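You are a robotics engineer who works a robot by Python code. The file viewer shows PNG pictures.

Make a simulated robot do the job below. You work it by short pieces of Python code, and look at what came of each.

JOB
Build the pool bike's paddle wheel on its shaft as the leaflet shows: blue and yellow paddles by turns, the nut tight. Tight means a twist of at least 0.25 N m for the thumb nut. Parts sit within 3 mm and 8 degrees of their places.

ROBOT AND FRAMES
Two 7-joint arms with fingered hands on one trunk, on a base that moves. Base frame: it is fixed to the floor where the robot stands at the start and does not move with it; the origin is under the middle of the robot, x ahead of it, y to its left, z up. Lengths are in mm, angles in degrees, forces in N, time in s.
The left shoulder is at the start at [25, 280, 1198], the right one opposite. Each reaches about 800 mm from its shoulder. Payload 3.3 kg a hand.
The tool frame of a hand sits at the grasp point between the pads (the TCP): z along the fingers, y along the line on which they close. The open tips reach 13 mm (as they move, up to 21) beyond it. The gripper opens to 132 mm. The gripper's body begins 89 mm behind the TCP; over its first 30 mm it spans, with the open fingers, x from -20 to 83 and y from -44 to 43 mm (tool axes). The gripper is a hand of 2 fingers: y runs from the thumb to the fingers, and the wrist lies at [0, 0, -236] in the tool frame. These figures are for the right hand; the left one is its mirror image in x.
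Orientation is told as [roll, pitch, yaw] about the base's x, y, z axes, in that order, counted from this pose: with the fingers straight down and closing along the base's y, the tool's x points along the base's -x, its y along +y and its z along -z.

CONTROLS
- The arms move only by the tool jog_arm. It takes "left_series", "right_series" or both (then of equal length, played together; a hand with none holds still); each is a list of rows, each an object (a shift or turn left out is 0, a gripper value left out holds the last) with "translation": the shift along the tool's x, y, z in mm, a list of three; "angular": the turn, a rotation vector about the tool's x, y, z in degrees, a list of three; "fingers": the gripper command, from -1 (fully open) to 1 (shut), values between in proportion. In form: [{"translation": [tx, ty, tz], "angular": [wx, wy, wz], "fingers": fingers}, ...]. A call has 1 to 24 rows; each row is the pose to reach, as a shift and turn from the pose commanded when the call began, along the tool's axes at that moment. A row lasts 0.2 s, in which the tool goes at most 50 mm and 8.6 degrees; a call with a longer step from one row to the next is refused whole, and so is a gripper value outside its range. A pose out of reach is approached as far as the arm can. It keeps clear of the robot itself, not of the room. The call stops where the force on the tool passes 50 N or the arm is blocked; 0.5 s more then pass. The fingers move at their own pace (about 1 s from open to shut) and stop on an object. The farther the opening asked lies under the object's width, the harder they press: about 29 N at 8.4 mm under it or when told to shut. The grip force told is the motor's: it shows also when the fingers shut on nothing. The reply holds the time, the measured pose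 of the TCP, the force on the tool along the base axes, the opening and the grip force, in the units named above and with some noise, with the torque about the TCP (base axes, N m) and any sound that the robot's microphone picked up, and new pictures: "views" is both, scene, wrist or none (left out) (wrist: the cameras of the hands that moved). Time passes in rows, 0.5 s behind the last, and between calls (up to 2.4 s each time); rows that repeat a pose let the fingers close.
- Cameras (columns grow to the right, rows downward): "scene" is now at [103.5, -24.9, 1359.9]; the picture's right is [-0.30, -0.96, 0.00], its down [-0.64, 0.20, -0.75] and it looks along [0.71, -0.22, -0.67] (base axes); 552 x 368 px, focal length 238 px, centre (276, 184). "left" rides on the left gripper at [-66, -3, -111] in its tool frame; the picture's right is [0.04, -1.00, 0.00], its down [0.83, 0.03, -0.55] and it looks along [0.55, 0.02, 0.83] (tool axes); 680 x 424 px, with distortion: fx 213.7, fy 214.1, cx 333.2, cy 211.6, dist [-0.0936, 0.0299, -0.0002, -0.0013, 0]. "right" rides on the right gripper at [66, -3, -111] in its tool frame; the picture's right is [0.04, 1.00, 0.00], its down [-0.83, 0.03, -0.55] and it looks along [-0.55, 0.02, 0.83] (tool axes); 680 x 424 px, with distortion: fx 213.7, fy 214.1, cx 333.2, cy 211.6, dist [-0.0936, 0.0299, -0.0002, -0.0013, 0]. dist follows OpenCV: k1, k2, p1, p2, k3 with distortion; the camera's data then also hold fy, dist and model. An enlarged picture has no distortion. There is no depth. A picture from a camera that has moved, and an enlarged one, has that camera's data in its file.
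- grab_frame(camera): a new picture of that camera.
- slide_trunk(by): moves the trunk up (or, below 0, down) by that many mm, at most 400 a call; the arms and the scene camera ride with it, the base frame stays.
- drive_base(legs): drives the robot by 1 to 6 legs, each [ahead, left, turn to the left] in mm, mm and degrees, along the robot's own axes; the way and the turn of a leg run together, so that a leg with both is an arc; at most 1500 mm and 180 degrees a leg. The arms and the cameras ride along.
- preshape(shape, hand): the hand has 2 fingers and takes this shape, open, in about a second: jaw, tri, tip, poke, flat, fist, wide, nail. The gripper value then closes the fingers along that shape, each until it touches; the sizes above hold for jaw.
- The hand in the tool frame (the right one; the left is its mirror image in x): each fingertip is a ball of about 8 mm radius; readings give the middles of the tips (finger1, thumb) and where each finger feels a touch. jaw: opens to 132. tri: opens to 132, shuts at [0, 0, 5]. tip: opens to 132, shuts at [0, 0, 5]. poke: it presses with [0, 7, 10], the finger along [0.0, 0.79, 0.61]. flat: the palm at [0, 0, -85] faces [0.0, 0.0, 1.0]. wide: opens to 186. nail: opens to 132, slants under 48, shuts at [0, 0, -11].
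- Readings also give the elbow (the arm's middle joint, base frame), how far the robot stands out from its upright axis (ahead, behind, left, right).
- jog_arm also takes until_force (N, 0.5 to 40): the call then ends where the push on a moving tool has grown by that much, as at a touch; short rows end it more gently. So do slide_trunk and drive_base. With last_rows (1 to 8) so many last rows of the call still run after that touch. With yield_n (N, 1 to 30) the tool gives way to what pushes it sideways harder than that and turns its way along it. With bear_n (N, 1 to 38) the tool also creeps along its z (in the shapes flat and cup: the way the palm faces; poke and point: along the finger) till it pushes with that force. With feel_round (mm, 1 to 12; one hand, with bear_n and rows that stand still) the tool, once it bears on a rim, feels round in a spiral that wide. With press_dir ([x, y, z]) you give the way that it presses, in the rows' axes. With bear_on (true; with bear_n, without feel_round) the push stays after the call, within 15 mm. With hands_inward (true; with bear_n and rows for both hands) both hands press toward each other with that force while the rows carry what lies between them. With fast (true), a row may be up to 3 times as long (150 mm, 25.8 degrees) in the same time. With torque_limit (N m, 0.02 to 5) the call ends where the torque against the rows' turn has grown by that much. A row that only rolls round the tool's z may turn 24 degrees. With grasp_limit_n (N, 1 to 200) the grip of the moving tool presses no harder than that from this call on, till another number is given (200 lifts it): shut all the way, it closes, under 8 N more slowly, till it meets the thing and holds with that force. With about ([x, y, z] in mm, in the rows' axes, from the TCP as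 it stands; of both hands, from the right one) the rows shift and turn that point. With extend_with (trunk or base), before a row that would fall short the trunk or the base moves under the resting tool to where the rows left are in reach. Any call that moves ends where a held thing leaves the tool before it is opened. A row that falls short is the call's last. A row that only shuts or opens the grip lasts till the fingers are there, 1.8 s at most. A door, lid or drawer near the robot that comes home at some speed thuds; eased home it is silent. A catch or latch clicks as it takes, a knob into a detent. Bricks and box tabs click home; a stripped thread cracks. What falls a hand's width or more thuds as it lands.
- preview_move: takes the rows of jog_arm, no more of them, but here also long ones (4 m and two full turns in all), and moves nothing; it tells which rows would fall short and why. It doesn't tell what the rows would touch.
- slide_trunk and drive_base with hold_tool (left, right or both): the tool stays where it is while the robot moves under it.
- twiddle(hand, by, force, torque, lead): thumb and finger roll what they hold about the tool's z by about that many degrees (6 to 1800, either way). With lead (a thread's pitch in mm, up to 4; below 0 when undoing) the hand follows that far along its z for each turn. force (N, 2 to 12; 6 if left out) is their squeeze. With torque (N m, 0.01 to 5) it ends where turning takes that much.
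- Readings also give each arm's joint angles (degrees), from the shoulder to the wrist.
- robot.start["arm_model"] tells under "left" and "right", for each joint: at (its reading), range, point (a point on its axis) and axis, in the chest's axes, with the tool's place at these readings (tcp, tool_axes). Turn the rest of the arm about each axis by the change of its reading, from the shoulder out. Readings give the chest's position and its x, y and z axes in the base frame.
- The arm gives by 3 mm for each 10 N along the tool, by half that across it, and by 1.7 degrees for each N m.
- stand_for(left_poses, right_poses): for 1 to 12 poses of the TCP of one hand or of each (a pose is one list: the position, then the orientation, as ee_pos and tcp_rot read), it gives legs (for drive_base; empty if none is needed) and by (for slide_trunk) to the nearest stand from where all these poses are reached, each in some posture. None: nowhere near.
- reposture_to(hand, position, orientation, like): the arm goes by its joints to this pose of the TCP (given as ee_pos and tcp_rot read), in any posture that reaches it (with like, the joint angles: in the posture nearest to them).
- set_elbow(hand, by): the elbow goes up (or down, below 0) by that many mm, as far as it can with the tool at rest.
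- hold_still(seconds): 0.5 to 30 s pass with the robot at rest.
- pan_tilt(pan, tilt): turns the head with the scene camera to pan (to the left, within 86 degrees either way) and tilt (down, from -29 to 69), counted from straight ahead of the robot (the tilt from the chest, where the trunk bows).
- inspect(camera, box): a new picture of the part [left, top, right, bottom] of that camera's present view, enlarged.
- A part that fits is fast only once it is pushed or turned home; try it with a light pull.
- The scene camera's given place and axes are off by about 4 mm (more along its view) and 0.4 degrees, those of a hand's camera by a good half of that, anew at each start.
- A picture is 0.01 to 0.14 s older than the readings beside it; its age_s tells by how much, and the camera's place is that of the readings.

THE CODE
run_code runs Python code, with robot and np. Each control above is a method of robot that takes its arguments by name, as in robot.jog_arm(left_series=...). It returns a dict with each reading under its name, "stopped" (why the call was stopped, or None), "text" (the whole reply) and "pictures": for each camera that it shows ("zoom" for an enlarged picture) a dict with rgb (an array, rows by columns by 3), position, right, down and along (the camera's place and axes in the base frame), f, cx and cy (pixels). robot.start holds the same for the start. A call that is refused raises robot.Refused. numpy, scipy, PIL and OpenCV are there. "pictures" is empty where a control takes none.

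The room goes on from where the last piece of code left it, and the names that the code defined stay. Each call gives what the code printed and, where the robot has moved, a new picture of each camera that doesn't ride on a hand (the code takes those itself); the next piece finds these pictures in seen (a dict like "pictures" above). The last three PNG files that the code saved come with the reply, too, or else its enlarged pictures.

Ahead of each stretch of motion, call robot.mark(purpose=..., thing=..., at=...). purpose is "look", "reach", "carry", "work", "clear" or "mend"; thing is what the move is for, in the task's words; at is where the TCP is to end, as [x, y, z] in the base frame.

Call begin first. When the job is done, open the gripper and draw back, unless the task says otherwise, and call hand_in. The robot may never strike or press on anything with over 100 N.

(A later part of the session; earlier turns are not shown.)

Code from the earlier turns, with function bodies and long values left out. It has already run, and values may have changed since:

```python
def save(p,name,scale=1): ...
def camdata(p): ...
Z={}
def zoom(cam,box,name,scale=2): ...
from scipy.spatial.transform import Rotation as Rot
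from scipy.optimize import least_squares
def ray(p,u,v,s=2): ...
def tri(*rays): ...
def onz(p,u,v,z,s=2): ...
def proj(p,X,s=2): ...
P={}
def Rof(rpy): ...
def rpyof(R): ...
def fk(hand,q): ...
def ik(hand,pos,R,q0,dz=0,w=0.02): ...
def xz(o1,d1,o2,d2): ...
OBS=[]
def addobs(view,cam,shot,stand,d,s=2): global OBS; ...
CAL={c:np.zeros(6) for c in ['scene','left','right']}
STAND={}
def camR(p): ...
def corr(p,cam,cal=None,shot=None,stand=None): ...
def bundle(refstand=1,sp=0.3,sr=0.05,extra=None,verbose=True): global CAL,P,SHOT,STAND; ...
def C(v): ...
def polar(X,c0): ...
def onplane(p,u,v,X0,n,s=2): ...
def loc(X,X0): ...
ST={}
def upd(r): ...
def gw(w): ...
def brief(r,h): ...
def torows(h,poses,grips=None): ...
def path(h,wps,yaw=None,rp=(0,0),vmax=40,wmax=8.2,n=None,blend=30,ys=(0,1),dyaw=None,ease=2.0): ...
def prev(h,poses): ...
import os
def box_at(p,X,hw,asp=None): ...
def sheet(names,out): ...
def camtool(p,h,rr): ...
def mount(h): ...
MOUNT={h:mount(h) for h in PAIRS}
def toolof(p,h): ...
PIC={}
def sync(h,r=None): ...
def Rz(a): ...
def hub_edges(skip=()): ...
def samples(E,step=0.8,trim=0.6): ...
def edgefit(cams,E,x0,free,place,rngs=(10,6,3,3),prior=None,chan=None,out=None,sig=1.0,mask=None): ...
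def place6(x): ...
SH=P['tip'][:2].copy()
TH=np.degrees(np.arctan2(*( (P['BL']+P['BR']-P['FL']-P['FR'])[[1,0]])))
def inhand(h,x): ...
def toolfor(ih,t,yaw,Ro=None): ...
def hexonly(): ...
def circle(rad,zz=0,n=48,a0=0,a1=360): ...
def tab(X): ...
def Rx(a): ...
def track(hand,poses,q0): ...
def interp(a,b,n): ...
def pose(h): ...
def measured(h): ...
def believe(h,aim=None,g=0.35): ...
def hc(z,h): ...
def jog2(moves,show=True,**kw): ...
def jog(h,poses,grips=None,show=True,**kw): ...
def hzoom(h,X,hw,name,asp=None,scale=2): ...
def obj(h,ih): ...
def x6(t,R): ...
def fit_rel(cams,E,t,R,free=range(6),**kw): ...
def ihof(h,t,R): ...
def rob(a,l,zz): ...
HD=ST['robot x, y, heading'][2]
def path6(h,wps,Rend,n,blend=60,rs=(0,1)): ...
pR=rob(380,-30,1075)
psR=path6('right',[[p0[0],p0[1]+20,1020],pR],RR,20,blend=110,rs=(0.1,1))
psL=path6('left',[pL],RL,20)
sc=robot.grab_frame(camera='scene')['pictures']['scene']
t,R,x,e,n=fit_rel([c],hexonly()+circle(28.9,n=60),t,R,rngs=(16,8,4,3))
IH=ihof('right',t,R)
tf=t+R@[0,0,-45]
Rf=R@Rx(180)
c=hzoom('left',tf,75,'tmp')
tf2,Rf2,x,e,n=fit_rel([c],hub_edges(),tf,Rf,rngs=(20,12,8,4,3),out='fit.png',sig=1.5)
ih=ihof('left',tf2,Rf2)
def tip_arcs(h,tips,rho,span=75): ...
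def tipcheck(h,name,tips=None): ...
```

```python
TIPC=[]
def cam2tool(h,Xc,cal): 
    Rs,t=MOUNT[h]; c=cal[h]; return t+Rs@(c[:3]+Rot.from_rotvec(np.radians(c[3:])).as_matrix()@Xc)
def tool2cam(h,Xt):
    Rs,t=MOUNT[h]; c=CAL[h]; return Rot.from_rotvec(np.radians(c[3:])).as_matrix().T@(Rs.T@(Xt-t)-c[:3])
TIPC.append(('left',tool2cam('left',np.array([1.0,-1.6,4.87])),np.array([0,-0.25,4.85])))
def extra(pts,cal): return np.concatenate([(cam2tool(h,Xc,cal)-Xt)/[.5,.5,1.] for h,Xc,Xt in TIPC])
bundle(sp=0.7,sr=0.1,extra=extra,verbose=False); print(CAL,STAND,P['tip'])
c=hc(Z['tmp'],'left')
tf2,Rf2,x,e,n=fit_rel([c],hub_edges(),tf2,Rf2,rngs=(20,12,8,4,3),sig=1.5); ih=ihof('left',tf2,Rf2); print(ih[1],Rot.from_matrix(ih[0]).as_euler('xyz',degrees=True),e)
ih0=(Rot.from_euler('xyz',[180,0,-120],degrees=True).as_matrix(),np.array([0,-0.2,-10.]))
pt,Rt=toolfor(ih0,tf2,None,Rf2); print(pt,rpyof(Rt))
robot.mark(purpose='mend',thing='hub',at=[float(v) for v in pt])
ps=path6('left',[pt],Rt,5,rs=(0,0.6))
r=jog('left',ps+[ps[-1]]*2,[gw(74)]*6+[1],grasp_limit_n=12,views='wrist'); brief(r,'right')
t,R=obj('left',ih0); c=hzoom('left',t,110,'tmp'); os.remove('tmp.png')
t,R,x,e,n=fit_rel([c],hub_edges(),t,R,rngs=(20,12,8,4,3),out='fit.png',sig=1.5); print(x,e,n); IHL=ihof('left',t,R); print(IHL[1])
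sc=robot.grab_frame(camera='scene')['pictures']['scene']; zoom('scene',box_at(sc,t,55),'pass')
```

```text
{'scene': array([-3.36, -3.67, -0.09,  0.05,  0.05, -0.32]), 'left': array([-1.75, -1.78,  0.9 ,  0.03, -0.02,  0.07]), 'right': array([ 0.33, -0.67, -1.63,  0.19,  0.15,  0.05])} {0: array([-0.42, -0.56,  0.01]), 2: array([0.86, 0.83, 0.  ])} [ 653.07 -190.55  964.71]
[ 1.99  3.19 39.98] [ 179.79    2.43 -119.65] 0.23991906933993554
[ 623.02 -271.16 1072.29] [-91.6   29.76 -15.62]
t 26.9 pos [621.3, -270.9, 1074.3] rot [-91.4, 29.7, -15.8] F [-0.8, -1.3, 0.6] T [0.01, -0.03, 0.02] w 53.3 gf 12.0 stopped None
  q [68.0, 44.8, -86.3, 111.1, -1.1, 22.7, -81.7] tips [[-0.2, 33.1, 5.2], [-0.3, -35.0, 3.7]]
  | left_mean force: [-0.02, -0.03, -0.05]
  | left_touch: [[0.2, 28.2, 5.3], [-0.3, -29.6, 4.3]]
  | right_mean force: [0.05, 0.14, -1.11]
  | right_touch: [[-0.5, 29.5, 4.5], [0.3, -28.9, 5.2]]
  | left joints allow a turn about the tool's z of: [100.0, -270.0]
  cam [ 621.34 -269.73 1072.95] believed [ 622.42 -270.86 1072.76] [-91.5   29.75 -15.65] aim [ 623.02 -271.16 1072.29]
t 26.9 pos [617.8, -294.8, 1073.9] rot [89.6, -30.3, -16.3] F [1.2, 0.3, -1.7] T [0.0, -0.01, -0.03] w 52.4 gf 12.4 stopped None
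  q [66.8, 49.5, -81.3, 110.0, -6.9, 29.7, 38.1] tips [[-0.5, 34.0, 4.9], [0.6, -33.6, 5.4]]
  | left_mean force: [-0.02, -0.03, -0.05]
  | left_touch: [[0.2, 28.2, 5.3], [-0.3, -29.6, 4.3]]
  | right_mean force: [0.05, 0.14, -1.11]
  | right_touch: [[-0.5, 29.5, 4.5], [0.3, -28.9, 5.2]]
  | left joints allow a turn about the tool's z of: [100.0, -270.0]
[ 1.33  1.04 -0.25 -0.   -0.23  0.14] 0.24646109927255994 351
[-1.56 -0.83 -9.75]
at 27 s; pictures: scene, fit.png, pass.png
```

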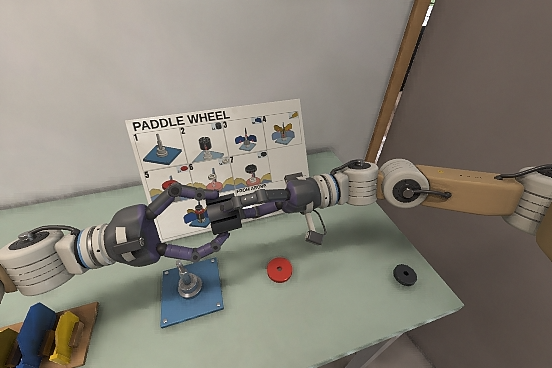

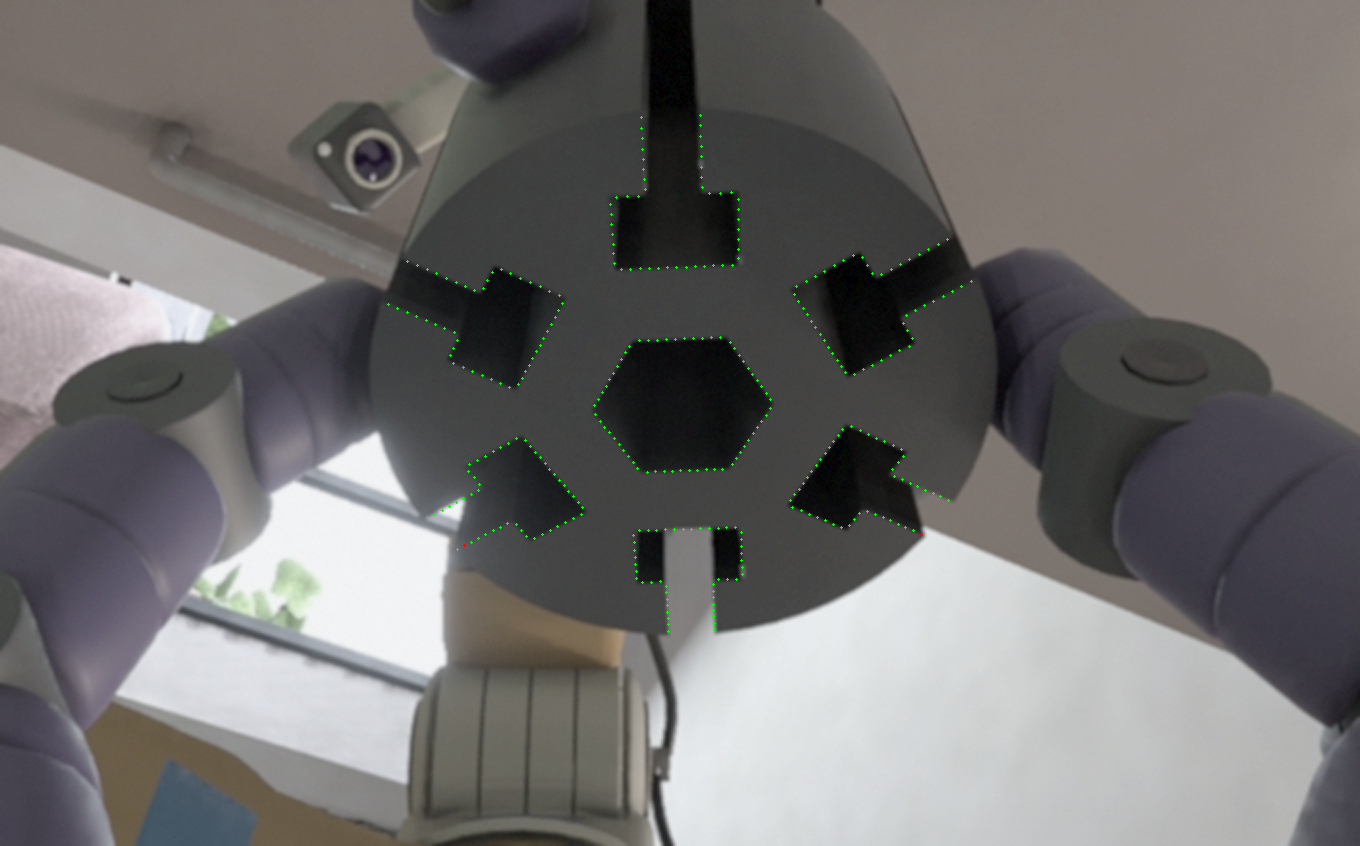

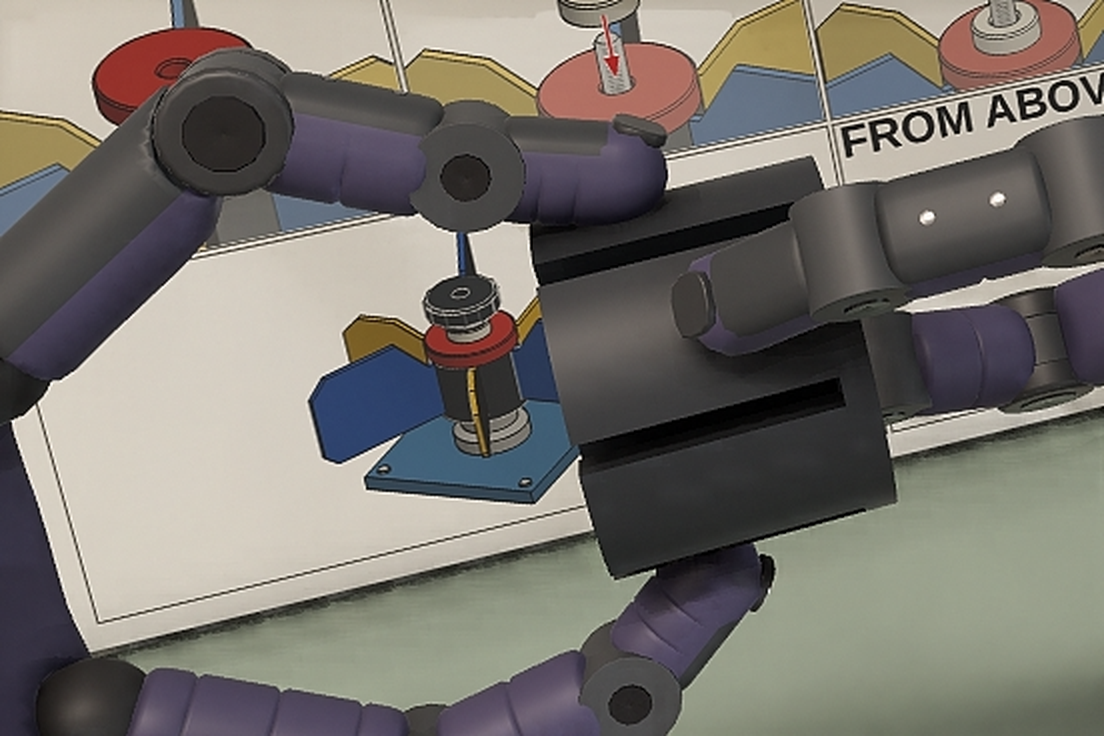

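```python
p,R=pose('right')
pw=rob(380,-255,1010); robot.mark(purpose='clear',thing='hub',at=[float(v) for v in pw])
ps=[(p,R)]+path6('right',[p+R@[0,0,-60]],R,4)
r=jog('right',ps,[gw(84)]*5); sync('left',r); brief(r,'left')
t,R=obj('left',IHL); c=hzoom('left',t,110,'tmp'); os.remove('tmp.png')
t,R,x,e,n=fit_rel([c],hub_edges(),t,R,rngs=(20,12,8,4,3),sig=1.5); print(x,e,n); IHL=ihof('left',t,R); print(IHL[1])
tipcheck('right','rtips',np.array([[0,ST['right_grip_width']/2+8.2,5.2],[0,-ST['right_grip_width']/2-8.4,5.0]]))
```

```text
t 29.7 pos [601.5, -350.5, 1073.4] rot [89.6, -30.3, -16.3] F [-0.8, 0.0, -0.1] T [-0.01, 0.03, 0.02] w 84.5 gf 0.1 stopped None
  q [65.7, 58.4, -79.7, 109.3, -7.4, 39.3, 37.8] tips [[-0.2, 50.3, 5.1], [-0.2, -49.8, 4.7]]
  | left_touch: [[0.3, 28.3, 5.7], [-0.6, -29.1, 3.7]]
  | right joints allow a turn about the tool's z of: [140.0, -220.0]
  cam [ 599.75 -350.78 1074.92] believed [ 601.55 -351.83 1074.42] [ 89.75 -30.16 -16.5 ] aim [ 602.05 -352.47 1074.56]
t 29.7 pos [621.2, -271.0, 1074.1] rot [-91.4, 29.8, -15.8] F [0.5, -0.1, 0.0] T [-0.02, 0.01, 0.0] w 53.3 gf 11.7 stopped None
  q [68.0, 44.8, -86.3, 111.1, -1.1, 22.8, -81.7] tips [[-0.2, 34.4, 4.9], [-0.3, -35.0, 3.7]]
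  | left_touch: [[0.3, 28.3, 5.7], [-0.6, -29.1, 3.7]]
  | right joints allow a turn about the tool's z of: [140.0, -220.0]
[-0.29 -0.07  0.22  1.13 -0.8   0.1 ] 0.24489948602937056 351
[-1.36 -0.61 -9.98]
7.5 [-1.5  -0.7   3.66] 0.25746139230999643 46
8 [-0.82 -0.66  1.99] 0.2463669413190581 47
8.5 [-0.28 -0.65  0.42] 0.36450538989661674 48
at 30 s; pictures: scene, fit.png
```

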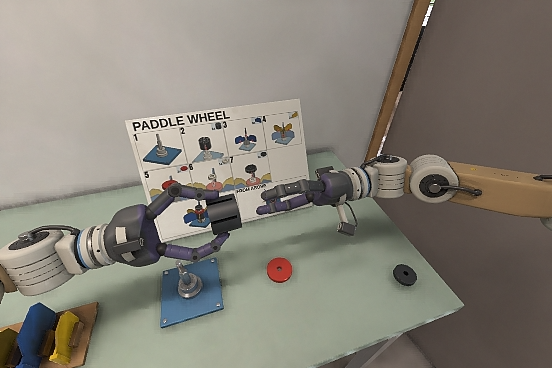

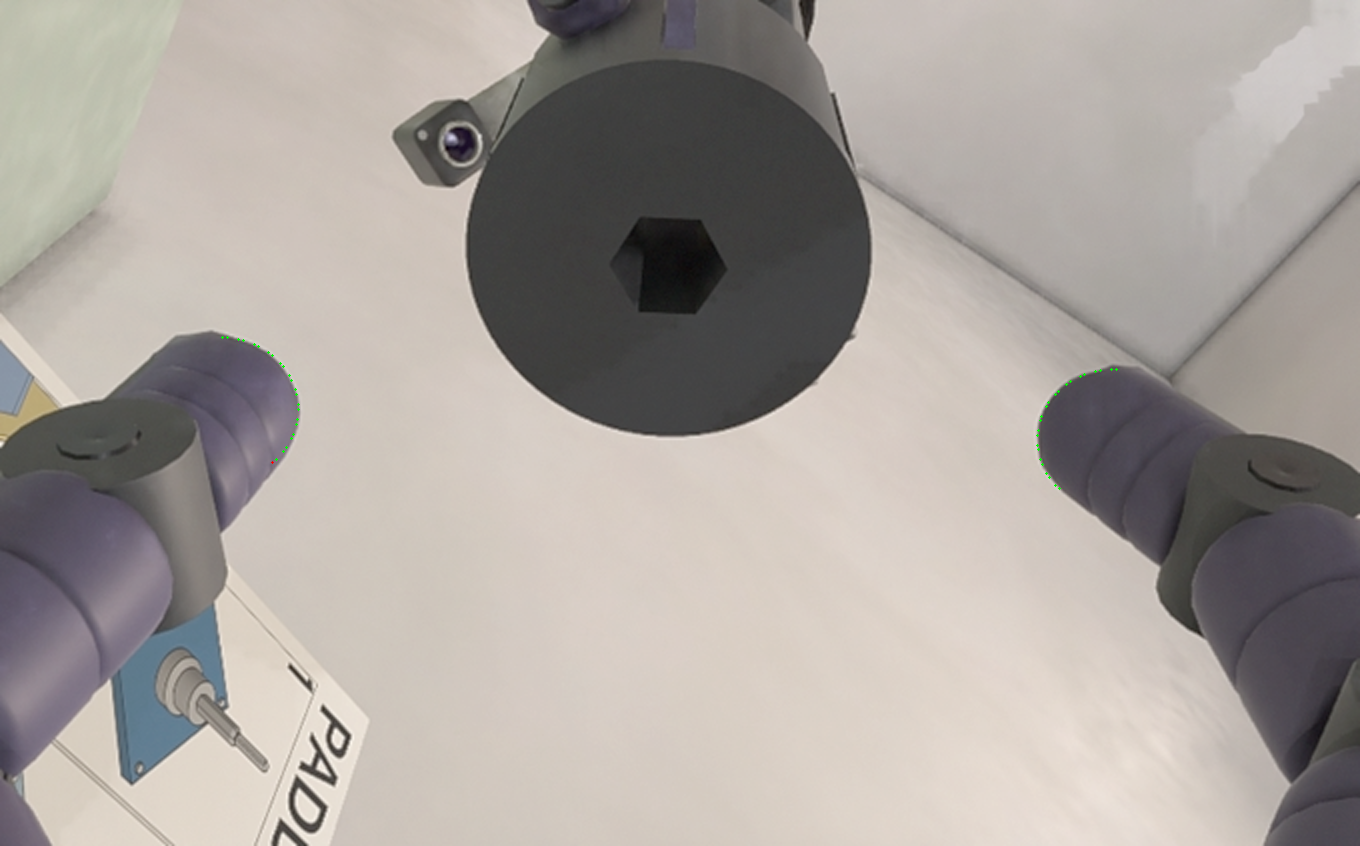

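```python
w_=ST['right_grip_width']; TIPC.append(('right',tool2cam('right',np.array([-0.82,-0.76,5.1+1.99])),np.array([0,-0.1,5.1])))
bundle(sp=0.7,sr=0.1,extra=extra,verbose=False); print(CAL,STAND,P['tip'])
t,R,x,e,n=fit_rel([hc(Z['tmp'],'left')],hub_edges(),t,R,rngs=(12,8,4,3),sig=1.5); IHL=ihof('left',t,R)
def unstand(X,s):   # world point -> frame of the readings at stand s
    st=STAND[s]; c0=np.array([300,-41,0.]); return Rz(-st[2])@(np.array(X)-c0-[st[0],st[1],0])+c0
TIP=unstand(P['tip'],2); SH=TIP[:2]; print(TIP)
for k in range(6):
    pt,Rt=toolfor(IHL,[*SH,1022],TH+30+60*k)
    if abs(rpyof(Rt)[2]-134)<20: HK=TH+30+60*k; break
print(pt,rpyof(Rt))
psL=path6('left',[[pt[0],pt[1],1060],pt],Rt,22,blend=45,rs=(0,0.93)); psR=path6('right',[pw],Rof([0,0,HD]),22,rs=(0.1,1))
def steps(h,ps):
    q=[pose(h)]+ps; return max(np.linalg.norm(a[0]-b[0]) for a,b in zip(q[:-1],q[1:])),max(np.degrees(Rot.from_matrix(a[1].T@b[1]).magnitude()) for a,b in zip(q[:-1],q[1:]))
print(steps('left',psL),steps('right',psR))
print(robot.preview_move(right_series=torows('right',psR),left_series=torows('left',psL))['text'])
```

```text
{'scene': array([-3.83, -3.73, -0.82,  0.05,  0.09, -0.31]), 'left': array([-1.81, -1.52,  0.79,  0.02, -0.02,  0.09]), 'right': array([ 0.92, -0.81, -2.61,  0.19,  0.13,  0.07])} {0: array([-0.13, -0.3 , -0.  ]), 2: array([ 0.52,  0.97, -0.  ])} [ 652.69 -190.1   965.24]
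[ 652.18 -191.06  965.24]
[ 652.75 -192.52 1011.83] [  0.32   1.48 133.69]
(np.float64(6.242437049191271), np.float64(7.466503145455333)) (np.float64(9.001424711846274), np.float64(5.2700796124369775))
every row is in reach
left fingertips at the last pose, as now bent (base frame): [[628.0, -216.0, 1008.0], [678.0, -168.0, 1008.0]]
right fingertips at the last pose, as now bent (base frame): [[569.0, -463.0, 1005.0], [540.0, -559.0, 1004.0]]
at 30 s; pictures: scene
```

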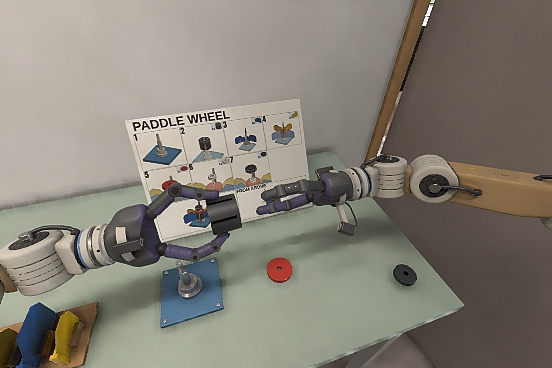

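```python
robot.mark(purpose='carry',thing='hub',at=[float(pt[0]),float(pt[1]),925.])
r=jog2({'left':(psL,None),'right':(psR,[gw(80)]*22)},views='wrist'); save(PIC['left'],'l4.png',1.5)
t,R=obj('left',IHL); c=hzoom('left',t,110,'tmp'); os.remove('tmp.png')
t,R,x,e,n=fit_rel([c],hub_edges(),t,R,rngs=(20,12,8,4,3),sig=1.5); print(x,e,n); IHL=ihof('left',t,R); print('hub top',t,'bottom',t+R@[0,0,-45],Rot.from_matrix(R).as_euler('xyz',degrees=True))
hzoom('left',[*SH,861],110,'lshaft4'); save(PIC['right'],'r8.png',1.5)
```

```text
t 35.2 pos [652.6, -191.5, 1012.0] rot [0.3, 1.5, 133.5] F [0.0, 0.4, 0.2] T [0.02, 0.05, 0.03] w 53.1 gf 11.9 stopped None
  q [126.4, 3.5, -111.4, 94.4, -67.0, 32.0, 61.6] tips [[0.1, 32.8, 5.0], [-0.3, -35.0, 3.7]]
  | left_touch: [[0.5, 28.8, 4.3], [-0.2, -29.2, 4.0]]
  | left joints allow a turn about the tool's z of: [250.0, -110.0]
  | right joints allow a turn about the tool's z of: [100.0, -250.0]
  cam [ 651.34 -190.79 1012.89] believed [ 652.48 -192.04 1012.05] [  0.31   1.46 133.64] aim [ 652.75 -192.52 1011.83]
t 35.2 pos [555.7, -511.8, 1009.9] rot [0.1, -0.2, -16.7] F [-0.4, 0.3, 0.0] T [-0.03, -0.01, -0.03] w 79.8 gf 0.0 stopped None
  q [128.9, 32.3, -116.8, 109.5, -74.3, 27.1, 73.7] tips [[0.2, 47.8, 5.2], [-0.5, -49.8, 5.4]]
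  | left_touch: [[0.5, 28.8, 4.3], [-0.2, -29.2, 4.0]]
  | left joints allow a turn about the tool's z of: [250.0, -110.0]
  | right joints allow a turn about the tool's z of: [100.0, -250.0]
  cam [ 554.37 -511.65 1009.54] believed [ 555.   -511.22 1009.9 ] [  0.03  -0.07 -16.77] aim [ 554.98 -510.95 1010.  ]
[ 0.02  0.16 -0.53 -0.57  0.48 -0.07] 0.24604046438738003 353
hub top [ 651.76 -190.52 1021.68] bottom [ 652.08 -190.99  976.69] [-0.55  0.46 73.78]
at 35 s; pictures: scene, l4.png, lshaft4.png, r8.png
```

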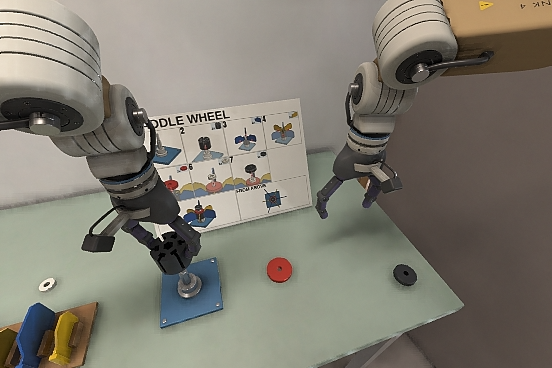

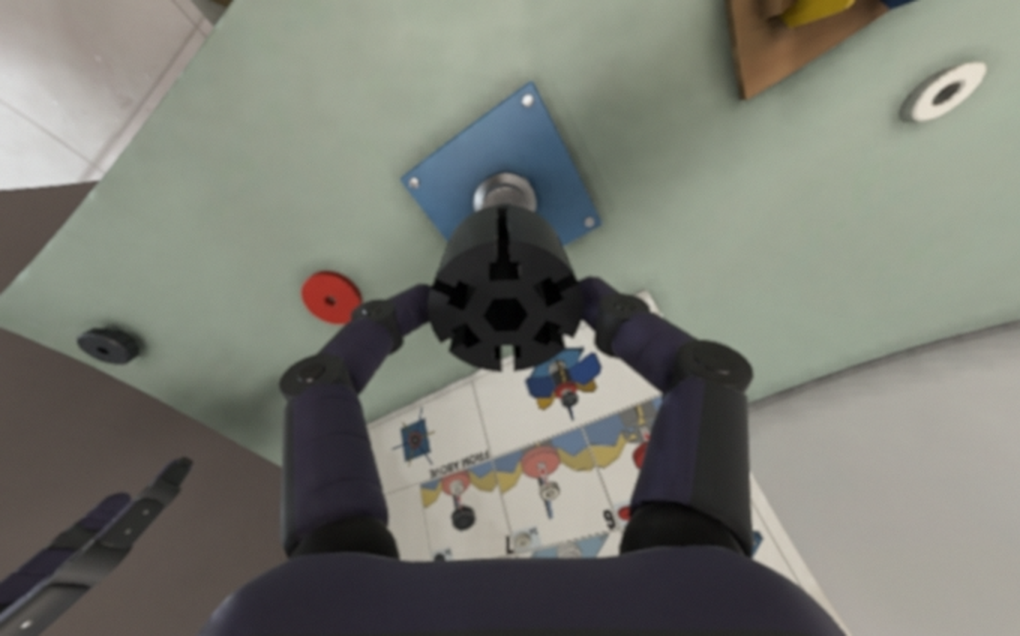

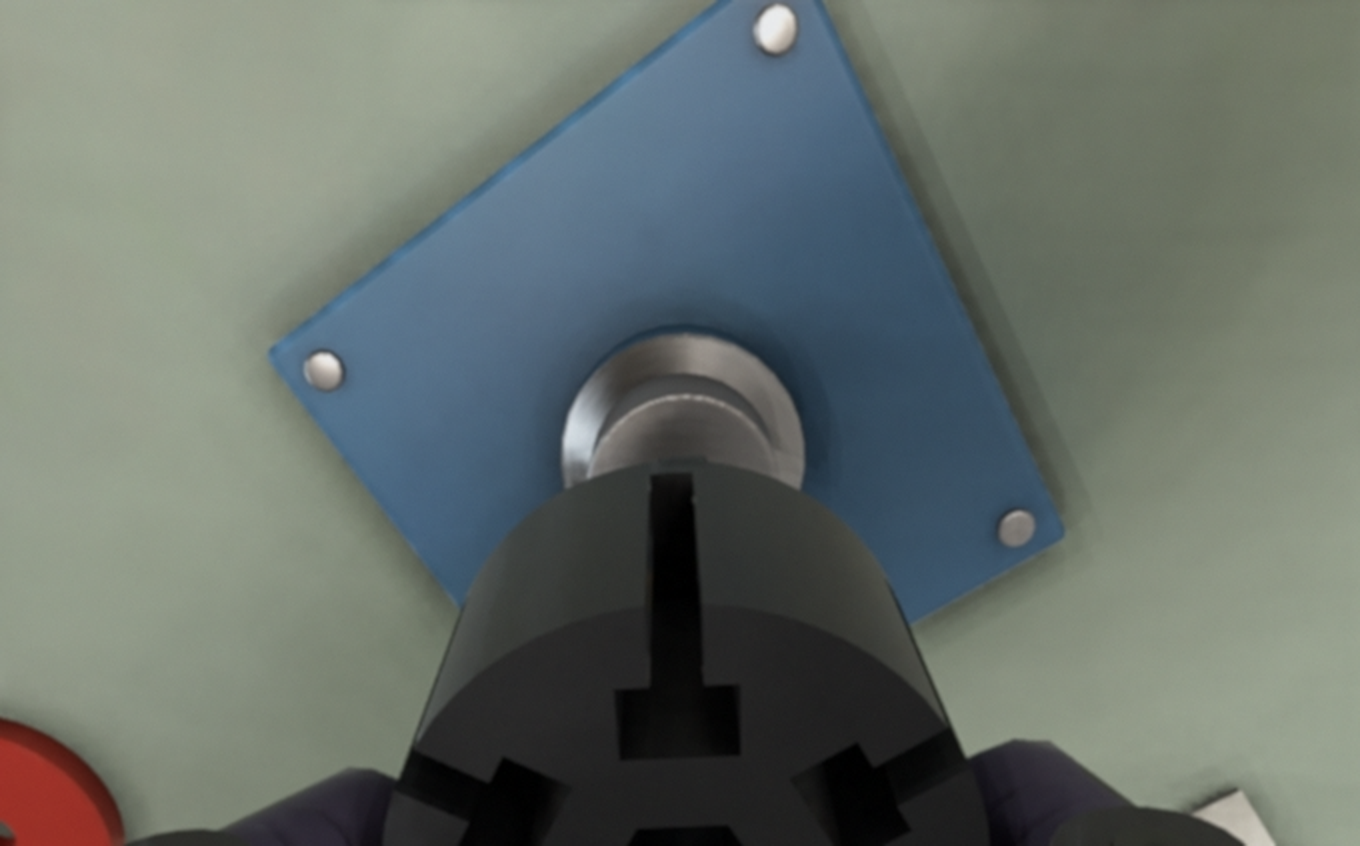

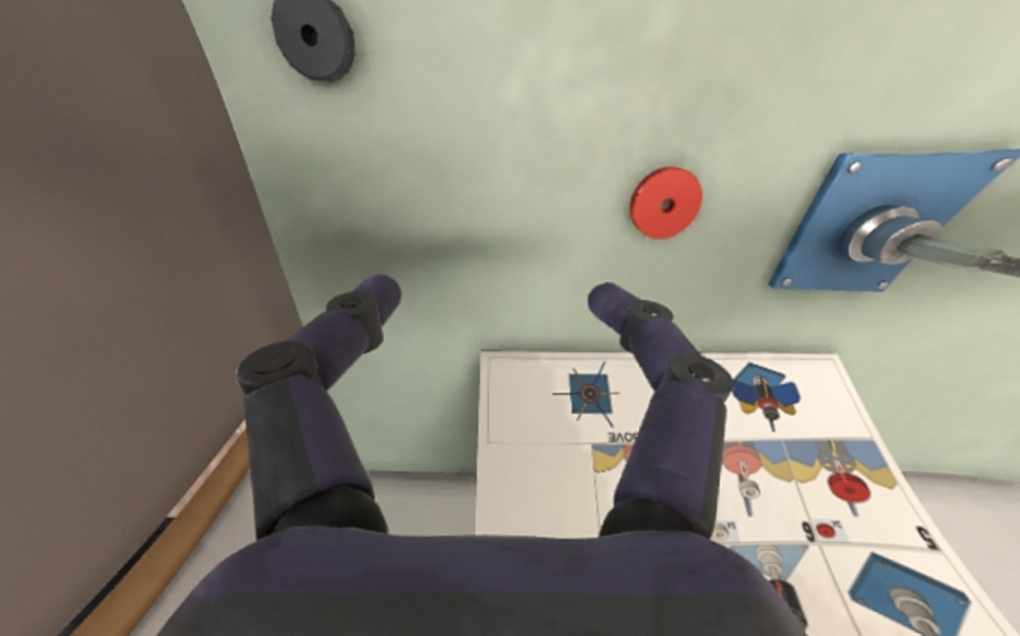

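```python
c=hc(Z['lshaft4'],'left')
zs=P['FL'][2]
obs={'FL':(776,29),'FR':(325,370),'BL':(1017,528)}
def plate_from(c,obs,s=2):
    M=np.array([P[k]-[*P['tip'][:2],0] for k in obs]); uv=np.array(list(obs.values()),float)
    s_=least_squares(lambda x:(proj(c,M@Rz(x[3]).T+x[:3],s)-uv).ravel(),[*SH,0,0]); return s_.x,np.abs(s_.fun).max()
print(plate_from(c,obs))
sc=robot.grab_frame(camera='scene')['pictures']['scene']; cs=corr(sc,'scene')
zoom('scene',box_at(cs,t,45),'hub6'); 
ts,Rs_,x,e,n=fit_rel([corr(Z['hub6'],'scene')],hub_edges(),t,R,rngs=(20,12,8,4,3),out='fit.png'); print('scene: hub top',ts,'bottom',ts+Rs_@[0,0,-45],e,n)
print('scene: plate',plate_from(corr(Z['shaft2'],'scene'),{o[1]:o[2:] for o in OBS if o[0]=='shaft2'}))
zoom('left',[590,35,670,90],'lwash4'); zoom('left',[190,170,260,225],'lcap4'); os.remove('hub6.png')
```

```text
(array([ 654.1 , -191.34,   -0.53,   -0.06]), np.float64(0.764745990235383))
scene: hub top [ 650.62 -189.65 1021.08] bottom [ 651.08 -190.28  976.08] 0.2421304040828442 350
scene: plate (array([ 652.63, -190.88,   -0.  ,   -0.03]), np.float64(1.8753160227092849))
at 35 s; pictures: fit.png, lwash4.png, lcap4.png
```

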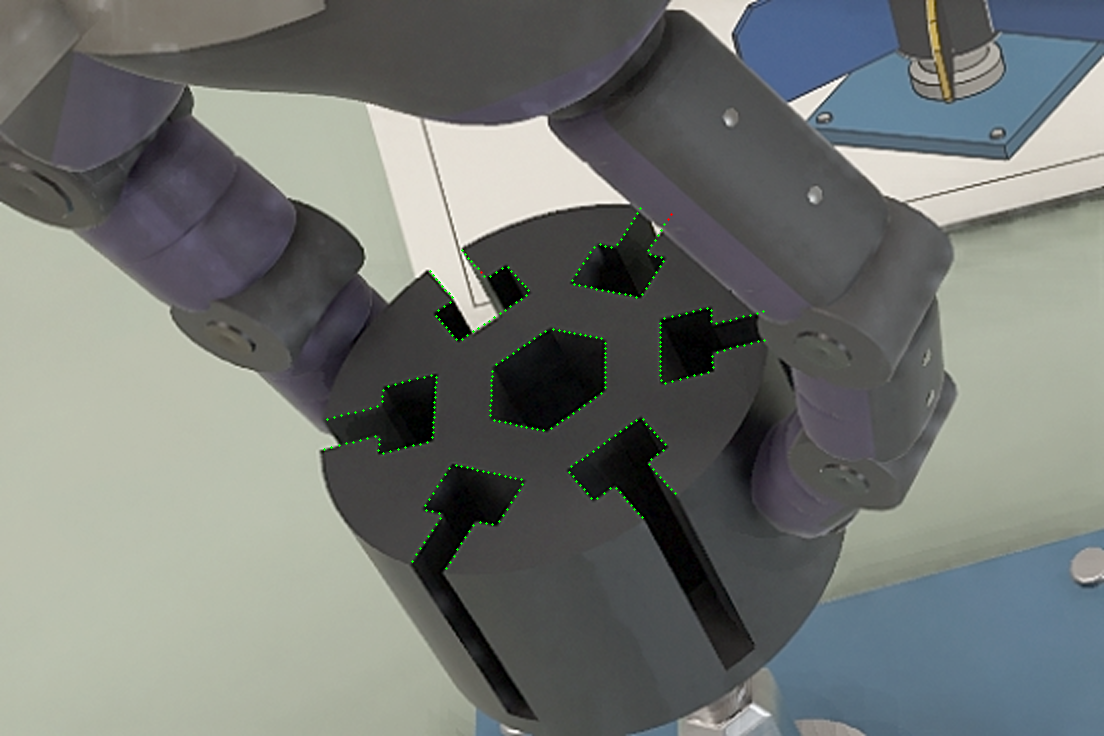

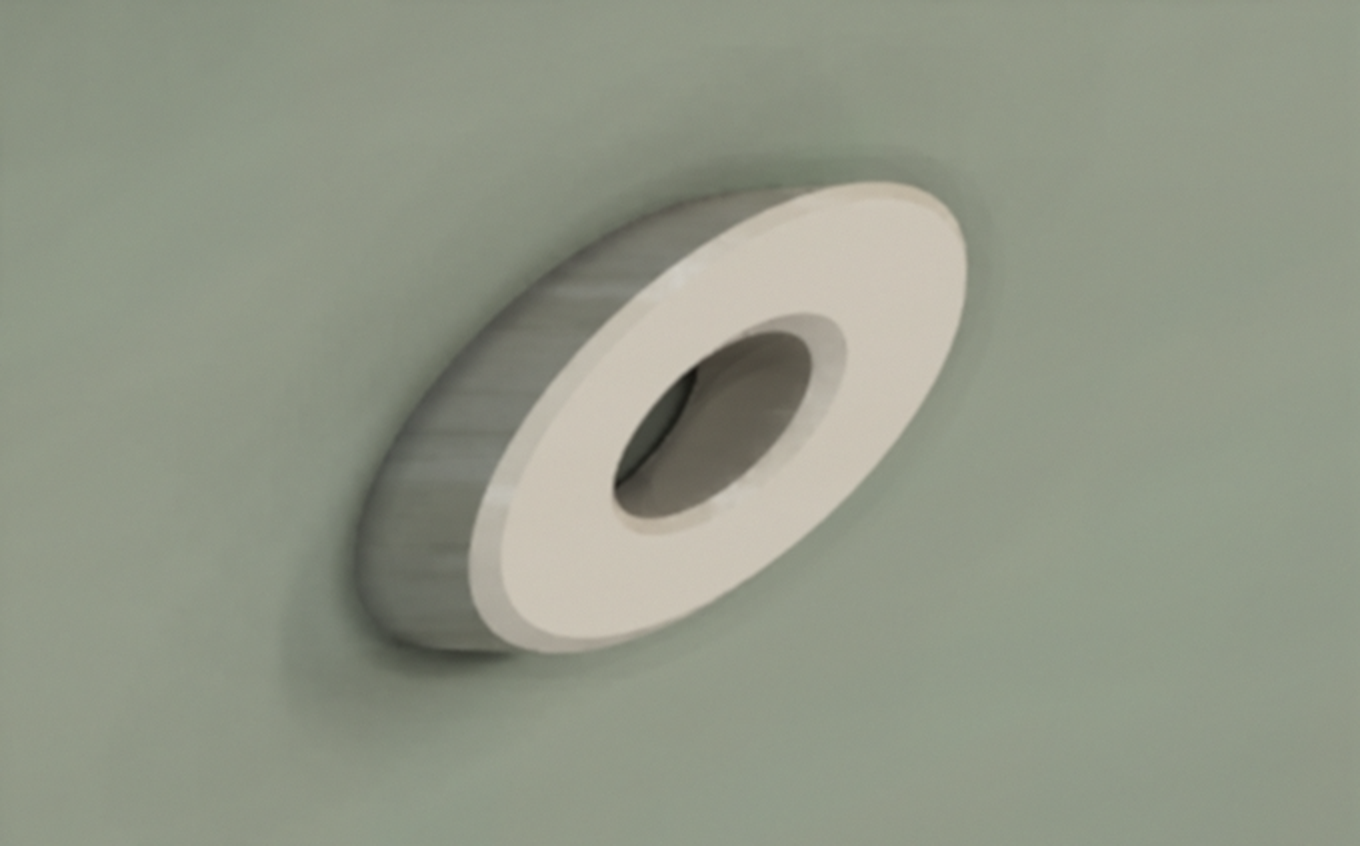

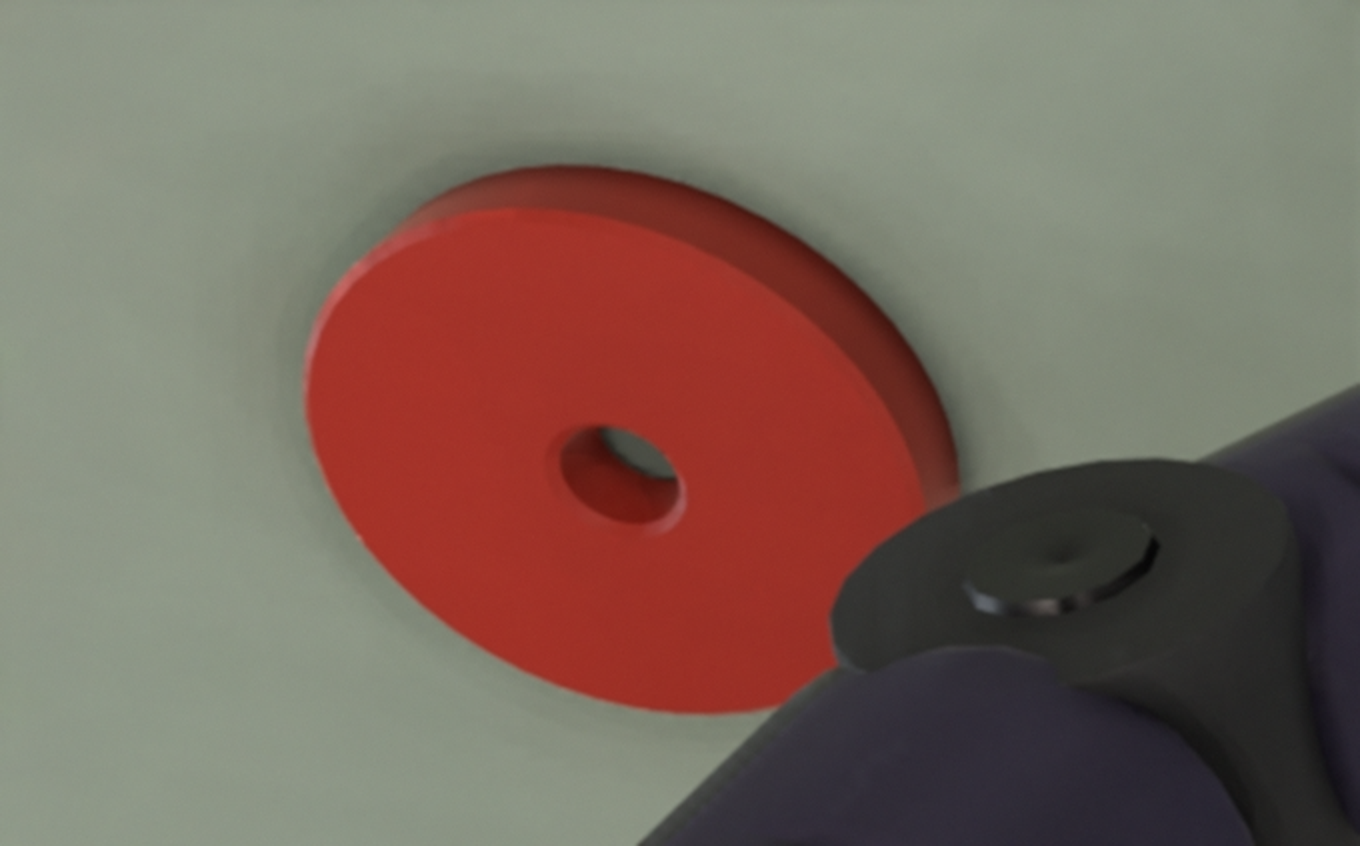

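```python
addobs('lshaft4','left','l4',2,obs); addobs('lwash4','left','l4',2,dict(wash=(730,424))); addobs('lcap4','left','l4',2,dict(cap=(616,479)))
AX=np.array([653.9,-191.45])
ps=[toolfor(IHL,[*AX,zz+45],HK) for zz in [972,962,952,942,932,922,912,902,894,889,885]]
r=jog('left',ps,until_force=5,views='wrist')
t,R=obj('left',IHL); c=hzoom('left',t,110,'tmp'); os.remove('tmp.png')
t,R,x,e,n=fit_rel([c],hub_edges(),t,R,rngs=(20,12,8,4,3),sig=1.5,out='fit.png'); print(x,e,n); print('hub top',t,Rot.from_matrix(R).as_euler('xyz',degrees=True))
```

```text
t 39.6 pos [656.1, -192.3, 924.6] rot [0.3, 0.9, 133.8] F [0.9, 1.9, 1.2] T [0.02, -0.01, -0.01] w 53.0 gf 12.1 stopped stopped in row 11 (left hand): the force on the tool changed by as much as was asked; the commanded pose now lies on the row's line, as far along as the tool got
  q [114.6, 1.7, -115.5, 94.1, -63.0, 20.6, 62.8] tips [[-0.2, 33.7, 5.0], [-0.3, -35.0, 3.7]]
  | left_touch: [[0.5, 27.6, 4.5], [0.8, -28.6, 4.2]]
  | left joints allow a turn about the tool's z of: [250.0, -110.0]
  | stopped in row 11 (left hand): the force on the tool changed by as much as was asked; the commanded pose now lies on the row's line, as far along as the tool got
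  cam [ 654.71 -191.72  925.56] believed [ 655.4  -192.01  925.08] [  0.31   0.84 133.84] aim [ 654.55 -192.87  920.34]
[ 0.11  0.3   0.56  0.17 -0.51 -0.02] 0.23871092697777918 332
hub top [ 654.5  -190.37  935.29] [ 0.15 -0.36 73.96]
at 40 s; pictures: scene, fit.png
```

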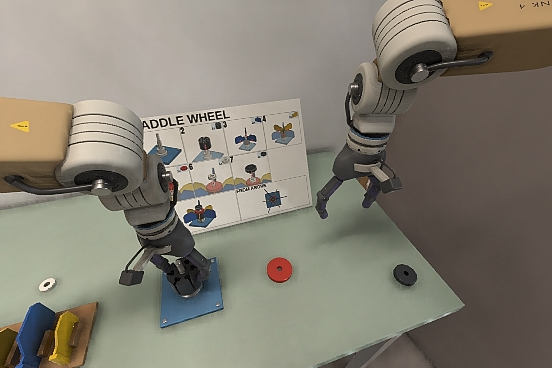

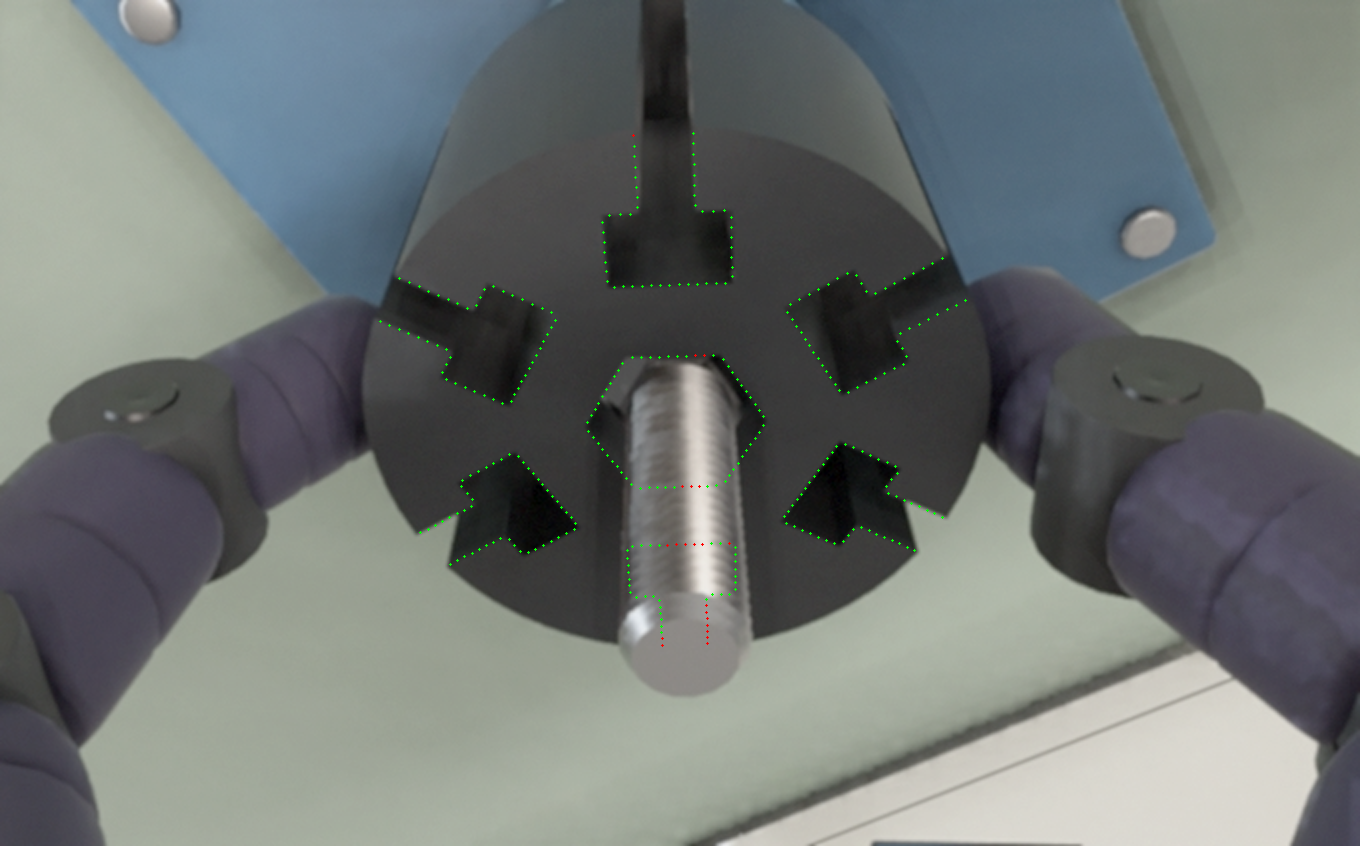

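```python
addobs_hold=None
Z['lhub5']=Z['tmp']
bundle(sp=0.7,sr=0.1,extra=extra,verbose=False); print(CAL,STAND,P['tip'])
BLUE=[(3,0),(14.5,0),(33.5,26.5),(84.5,26.5),(95.5,15.5),(95.5,-30),(87,-39.5),(3,-39.5)]
YEL=[(3,0),(14.5,0),(33.3,13.4),(58.7,13.4),(70.8,1.8),(70.8,-28),(62,-39.5),(3,-39.5)]
def com(poly):
    q=np.array(poly); x_,y_=q.T; x2,y2=np.roll(x_,-1),np.roll(y_,-1); cr=x_*y2-x2*y_; A=cr.sum()/2; c_=np.array([((x_+x2)*cr).sum(),((y_+y2)*cr).sum()])/(6*A); V=abs(A)*4
    return (c_*V+np.array([0,-20])*2400)/(V+2400),V+2400
print(com(BLUE),com(YEL))
hs=np.array([unstand(P[k],2) for k in ['h6','h5','h4','h3']]); dl=(hs[-1]-hs[0])/3; dl[2]=0
HEAD={6-i:hs[0]*[1,1,0]+dl*i+[0,0,hs[:,2].mean()] for i in range(6)}; RA=np.degrees(np.arctan2(dl[1],dl[0]))-90; print(HEAD,RA)
GX={'b':44,'y':33}; GZ={'b':8,'y':2}
def grasp_pose(head,ang,col,up=0): return head+Rz(ang)@[GX[col],0,GZ[col]+5+up],Rof([0,0,ang+180])
p,R=pose('left')
pg,Rg=grasp_pose(HEAD[5],RA,'b',48)
robot.mark(purpose='clear',thing='hub',at=[float(p[0]),float(p[1]),990.])
r=jog('left',[(p,R)],[gw(76)])
robot.mark(purpose='reach',thing='blue paddle',at=[float(v) for v in pg-[0,0,48]])
p,R=pose('left')
ps=path('left',[[p[0],p[1],1005],[pg[0],pg[1],995],pg],yaw=RA+180,blend=40,vmax=40,ys=(0.2,0.9))
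r=jog('left',ps,[gw(76)]*3+[gw(24)]*(len(ps)-3),views='wrist'); save(PIC['left'],'l5.png',1.5)
c=hzoom('left',HEAD[5]+Rz(RA)@[35,0,0],100,'lp5',asp=0.9)
sc=robot.grab_frame(camera='scene')['pictures']['scene']; zoom('scene',box_at(corr(sc,'scene'),[*SH,925],45),'hub7')
```

```text
{'scene': array([-4.16, -3.78, -1.06,  0.06,  0.1 , -0.3 ]), 'left': array([-2.05, -1.38,  0.8 ,  0.04, -0.02,  0.09]), 'right': array([ 1.01, -0.7 , -2.8 ,  0.19,  0.13,  0.07])} {0: array([-0.08, -0.2 , -0.01]), 2: array([0.22, 0.43, 0.03])} [ 652.7  -189.91  965.49]
(array([46.87, -9.93]), np.float64(24190.5)) (array([ 31.77, -15.8 ]), np.float64(15143.119999999999))
{6: array([643.84,  30.49, 897.76]), 5: array([656.86,  74.59, 897.76]), 4: array([669.88, 118.69, 897.76]), 3: array([682.9 , 162.8 , 897.76]), 2: array([695.92, 206.9 , 897.76]), 1: array([708.94, 251.  , 897.76])} -16.447629725105614
t 40.8 pos [654.5, -194.7, 924.7] rot [0.4, 0.8, 133.9] F [0.7, 0.0, -0.4] T [-0.03, 0.01, -0.02] w 76.1 gf 0.0 stopped None
  q [114.5, 1.6, -115.4, 94.0, -62.9, 20.5, 63.0] tips [[0.0, 46.8, 4.8], [-0.3, -46.8, 3.5]]
  | left_mean force: [0.1, 1.07, 0.56]
  | right_mean force: [-0.01, -0.07, 0.09]
  | left joints allow a turn about the tool's z of: [250.0, -110.0]
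  cam [ 653.12 -194.92  925.85] believed [ 654.85 -192.99  925.15] [  0.33   0.84 133.87] aim [ 655.4  -192.01  925.08]
t 44.2 pos [701.2, 63.1, 959.5] rot [0.1, 0.2, 163.7] F [-0.6, 0.0, -0.8] T [0.02, 0.0, -0.05] w 23.1 gf 0.1 stopped None
  q [129.5, 46.8, -127.5, 116.7, -71.4, 18.5, 64.8] tips [[0.6, 20.0, 4.8], [0.0, -19.6, 5.0]]
  | left joints allow a turn about the tool's z of: [240.0, -110.0]
  cam [700.23  63.96 960.39] believed [699.64  62.62 959.17] [  0.02   0.04 163.6 ] aim [699.06  62.13 958.76]
at 44 s; pictures: scene, l5.png, lp5.png, hub7.png
```

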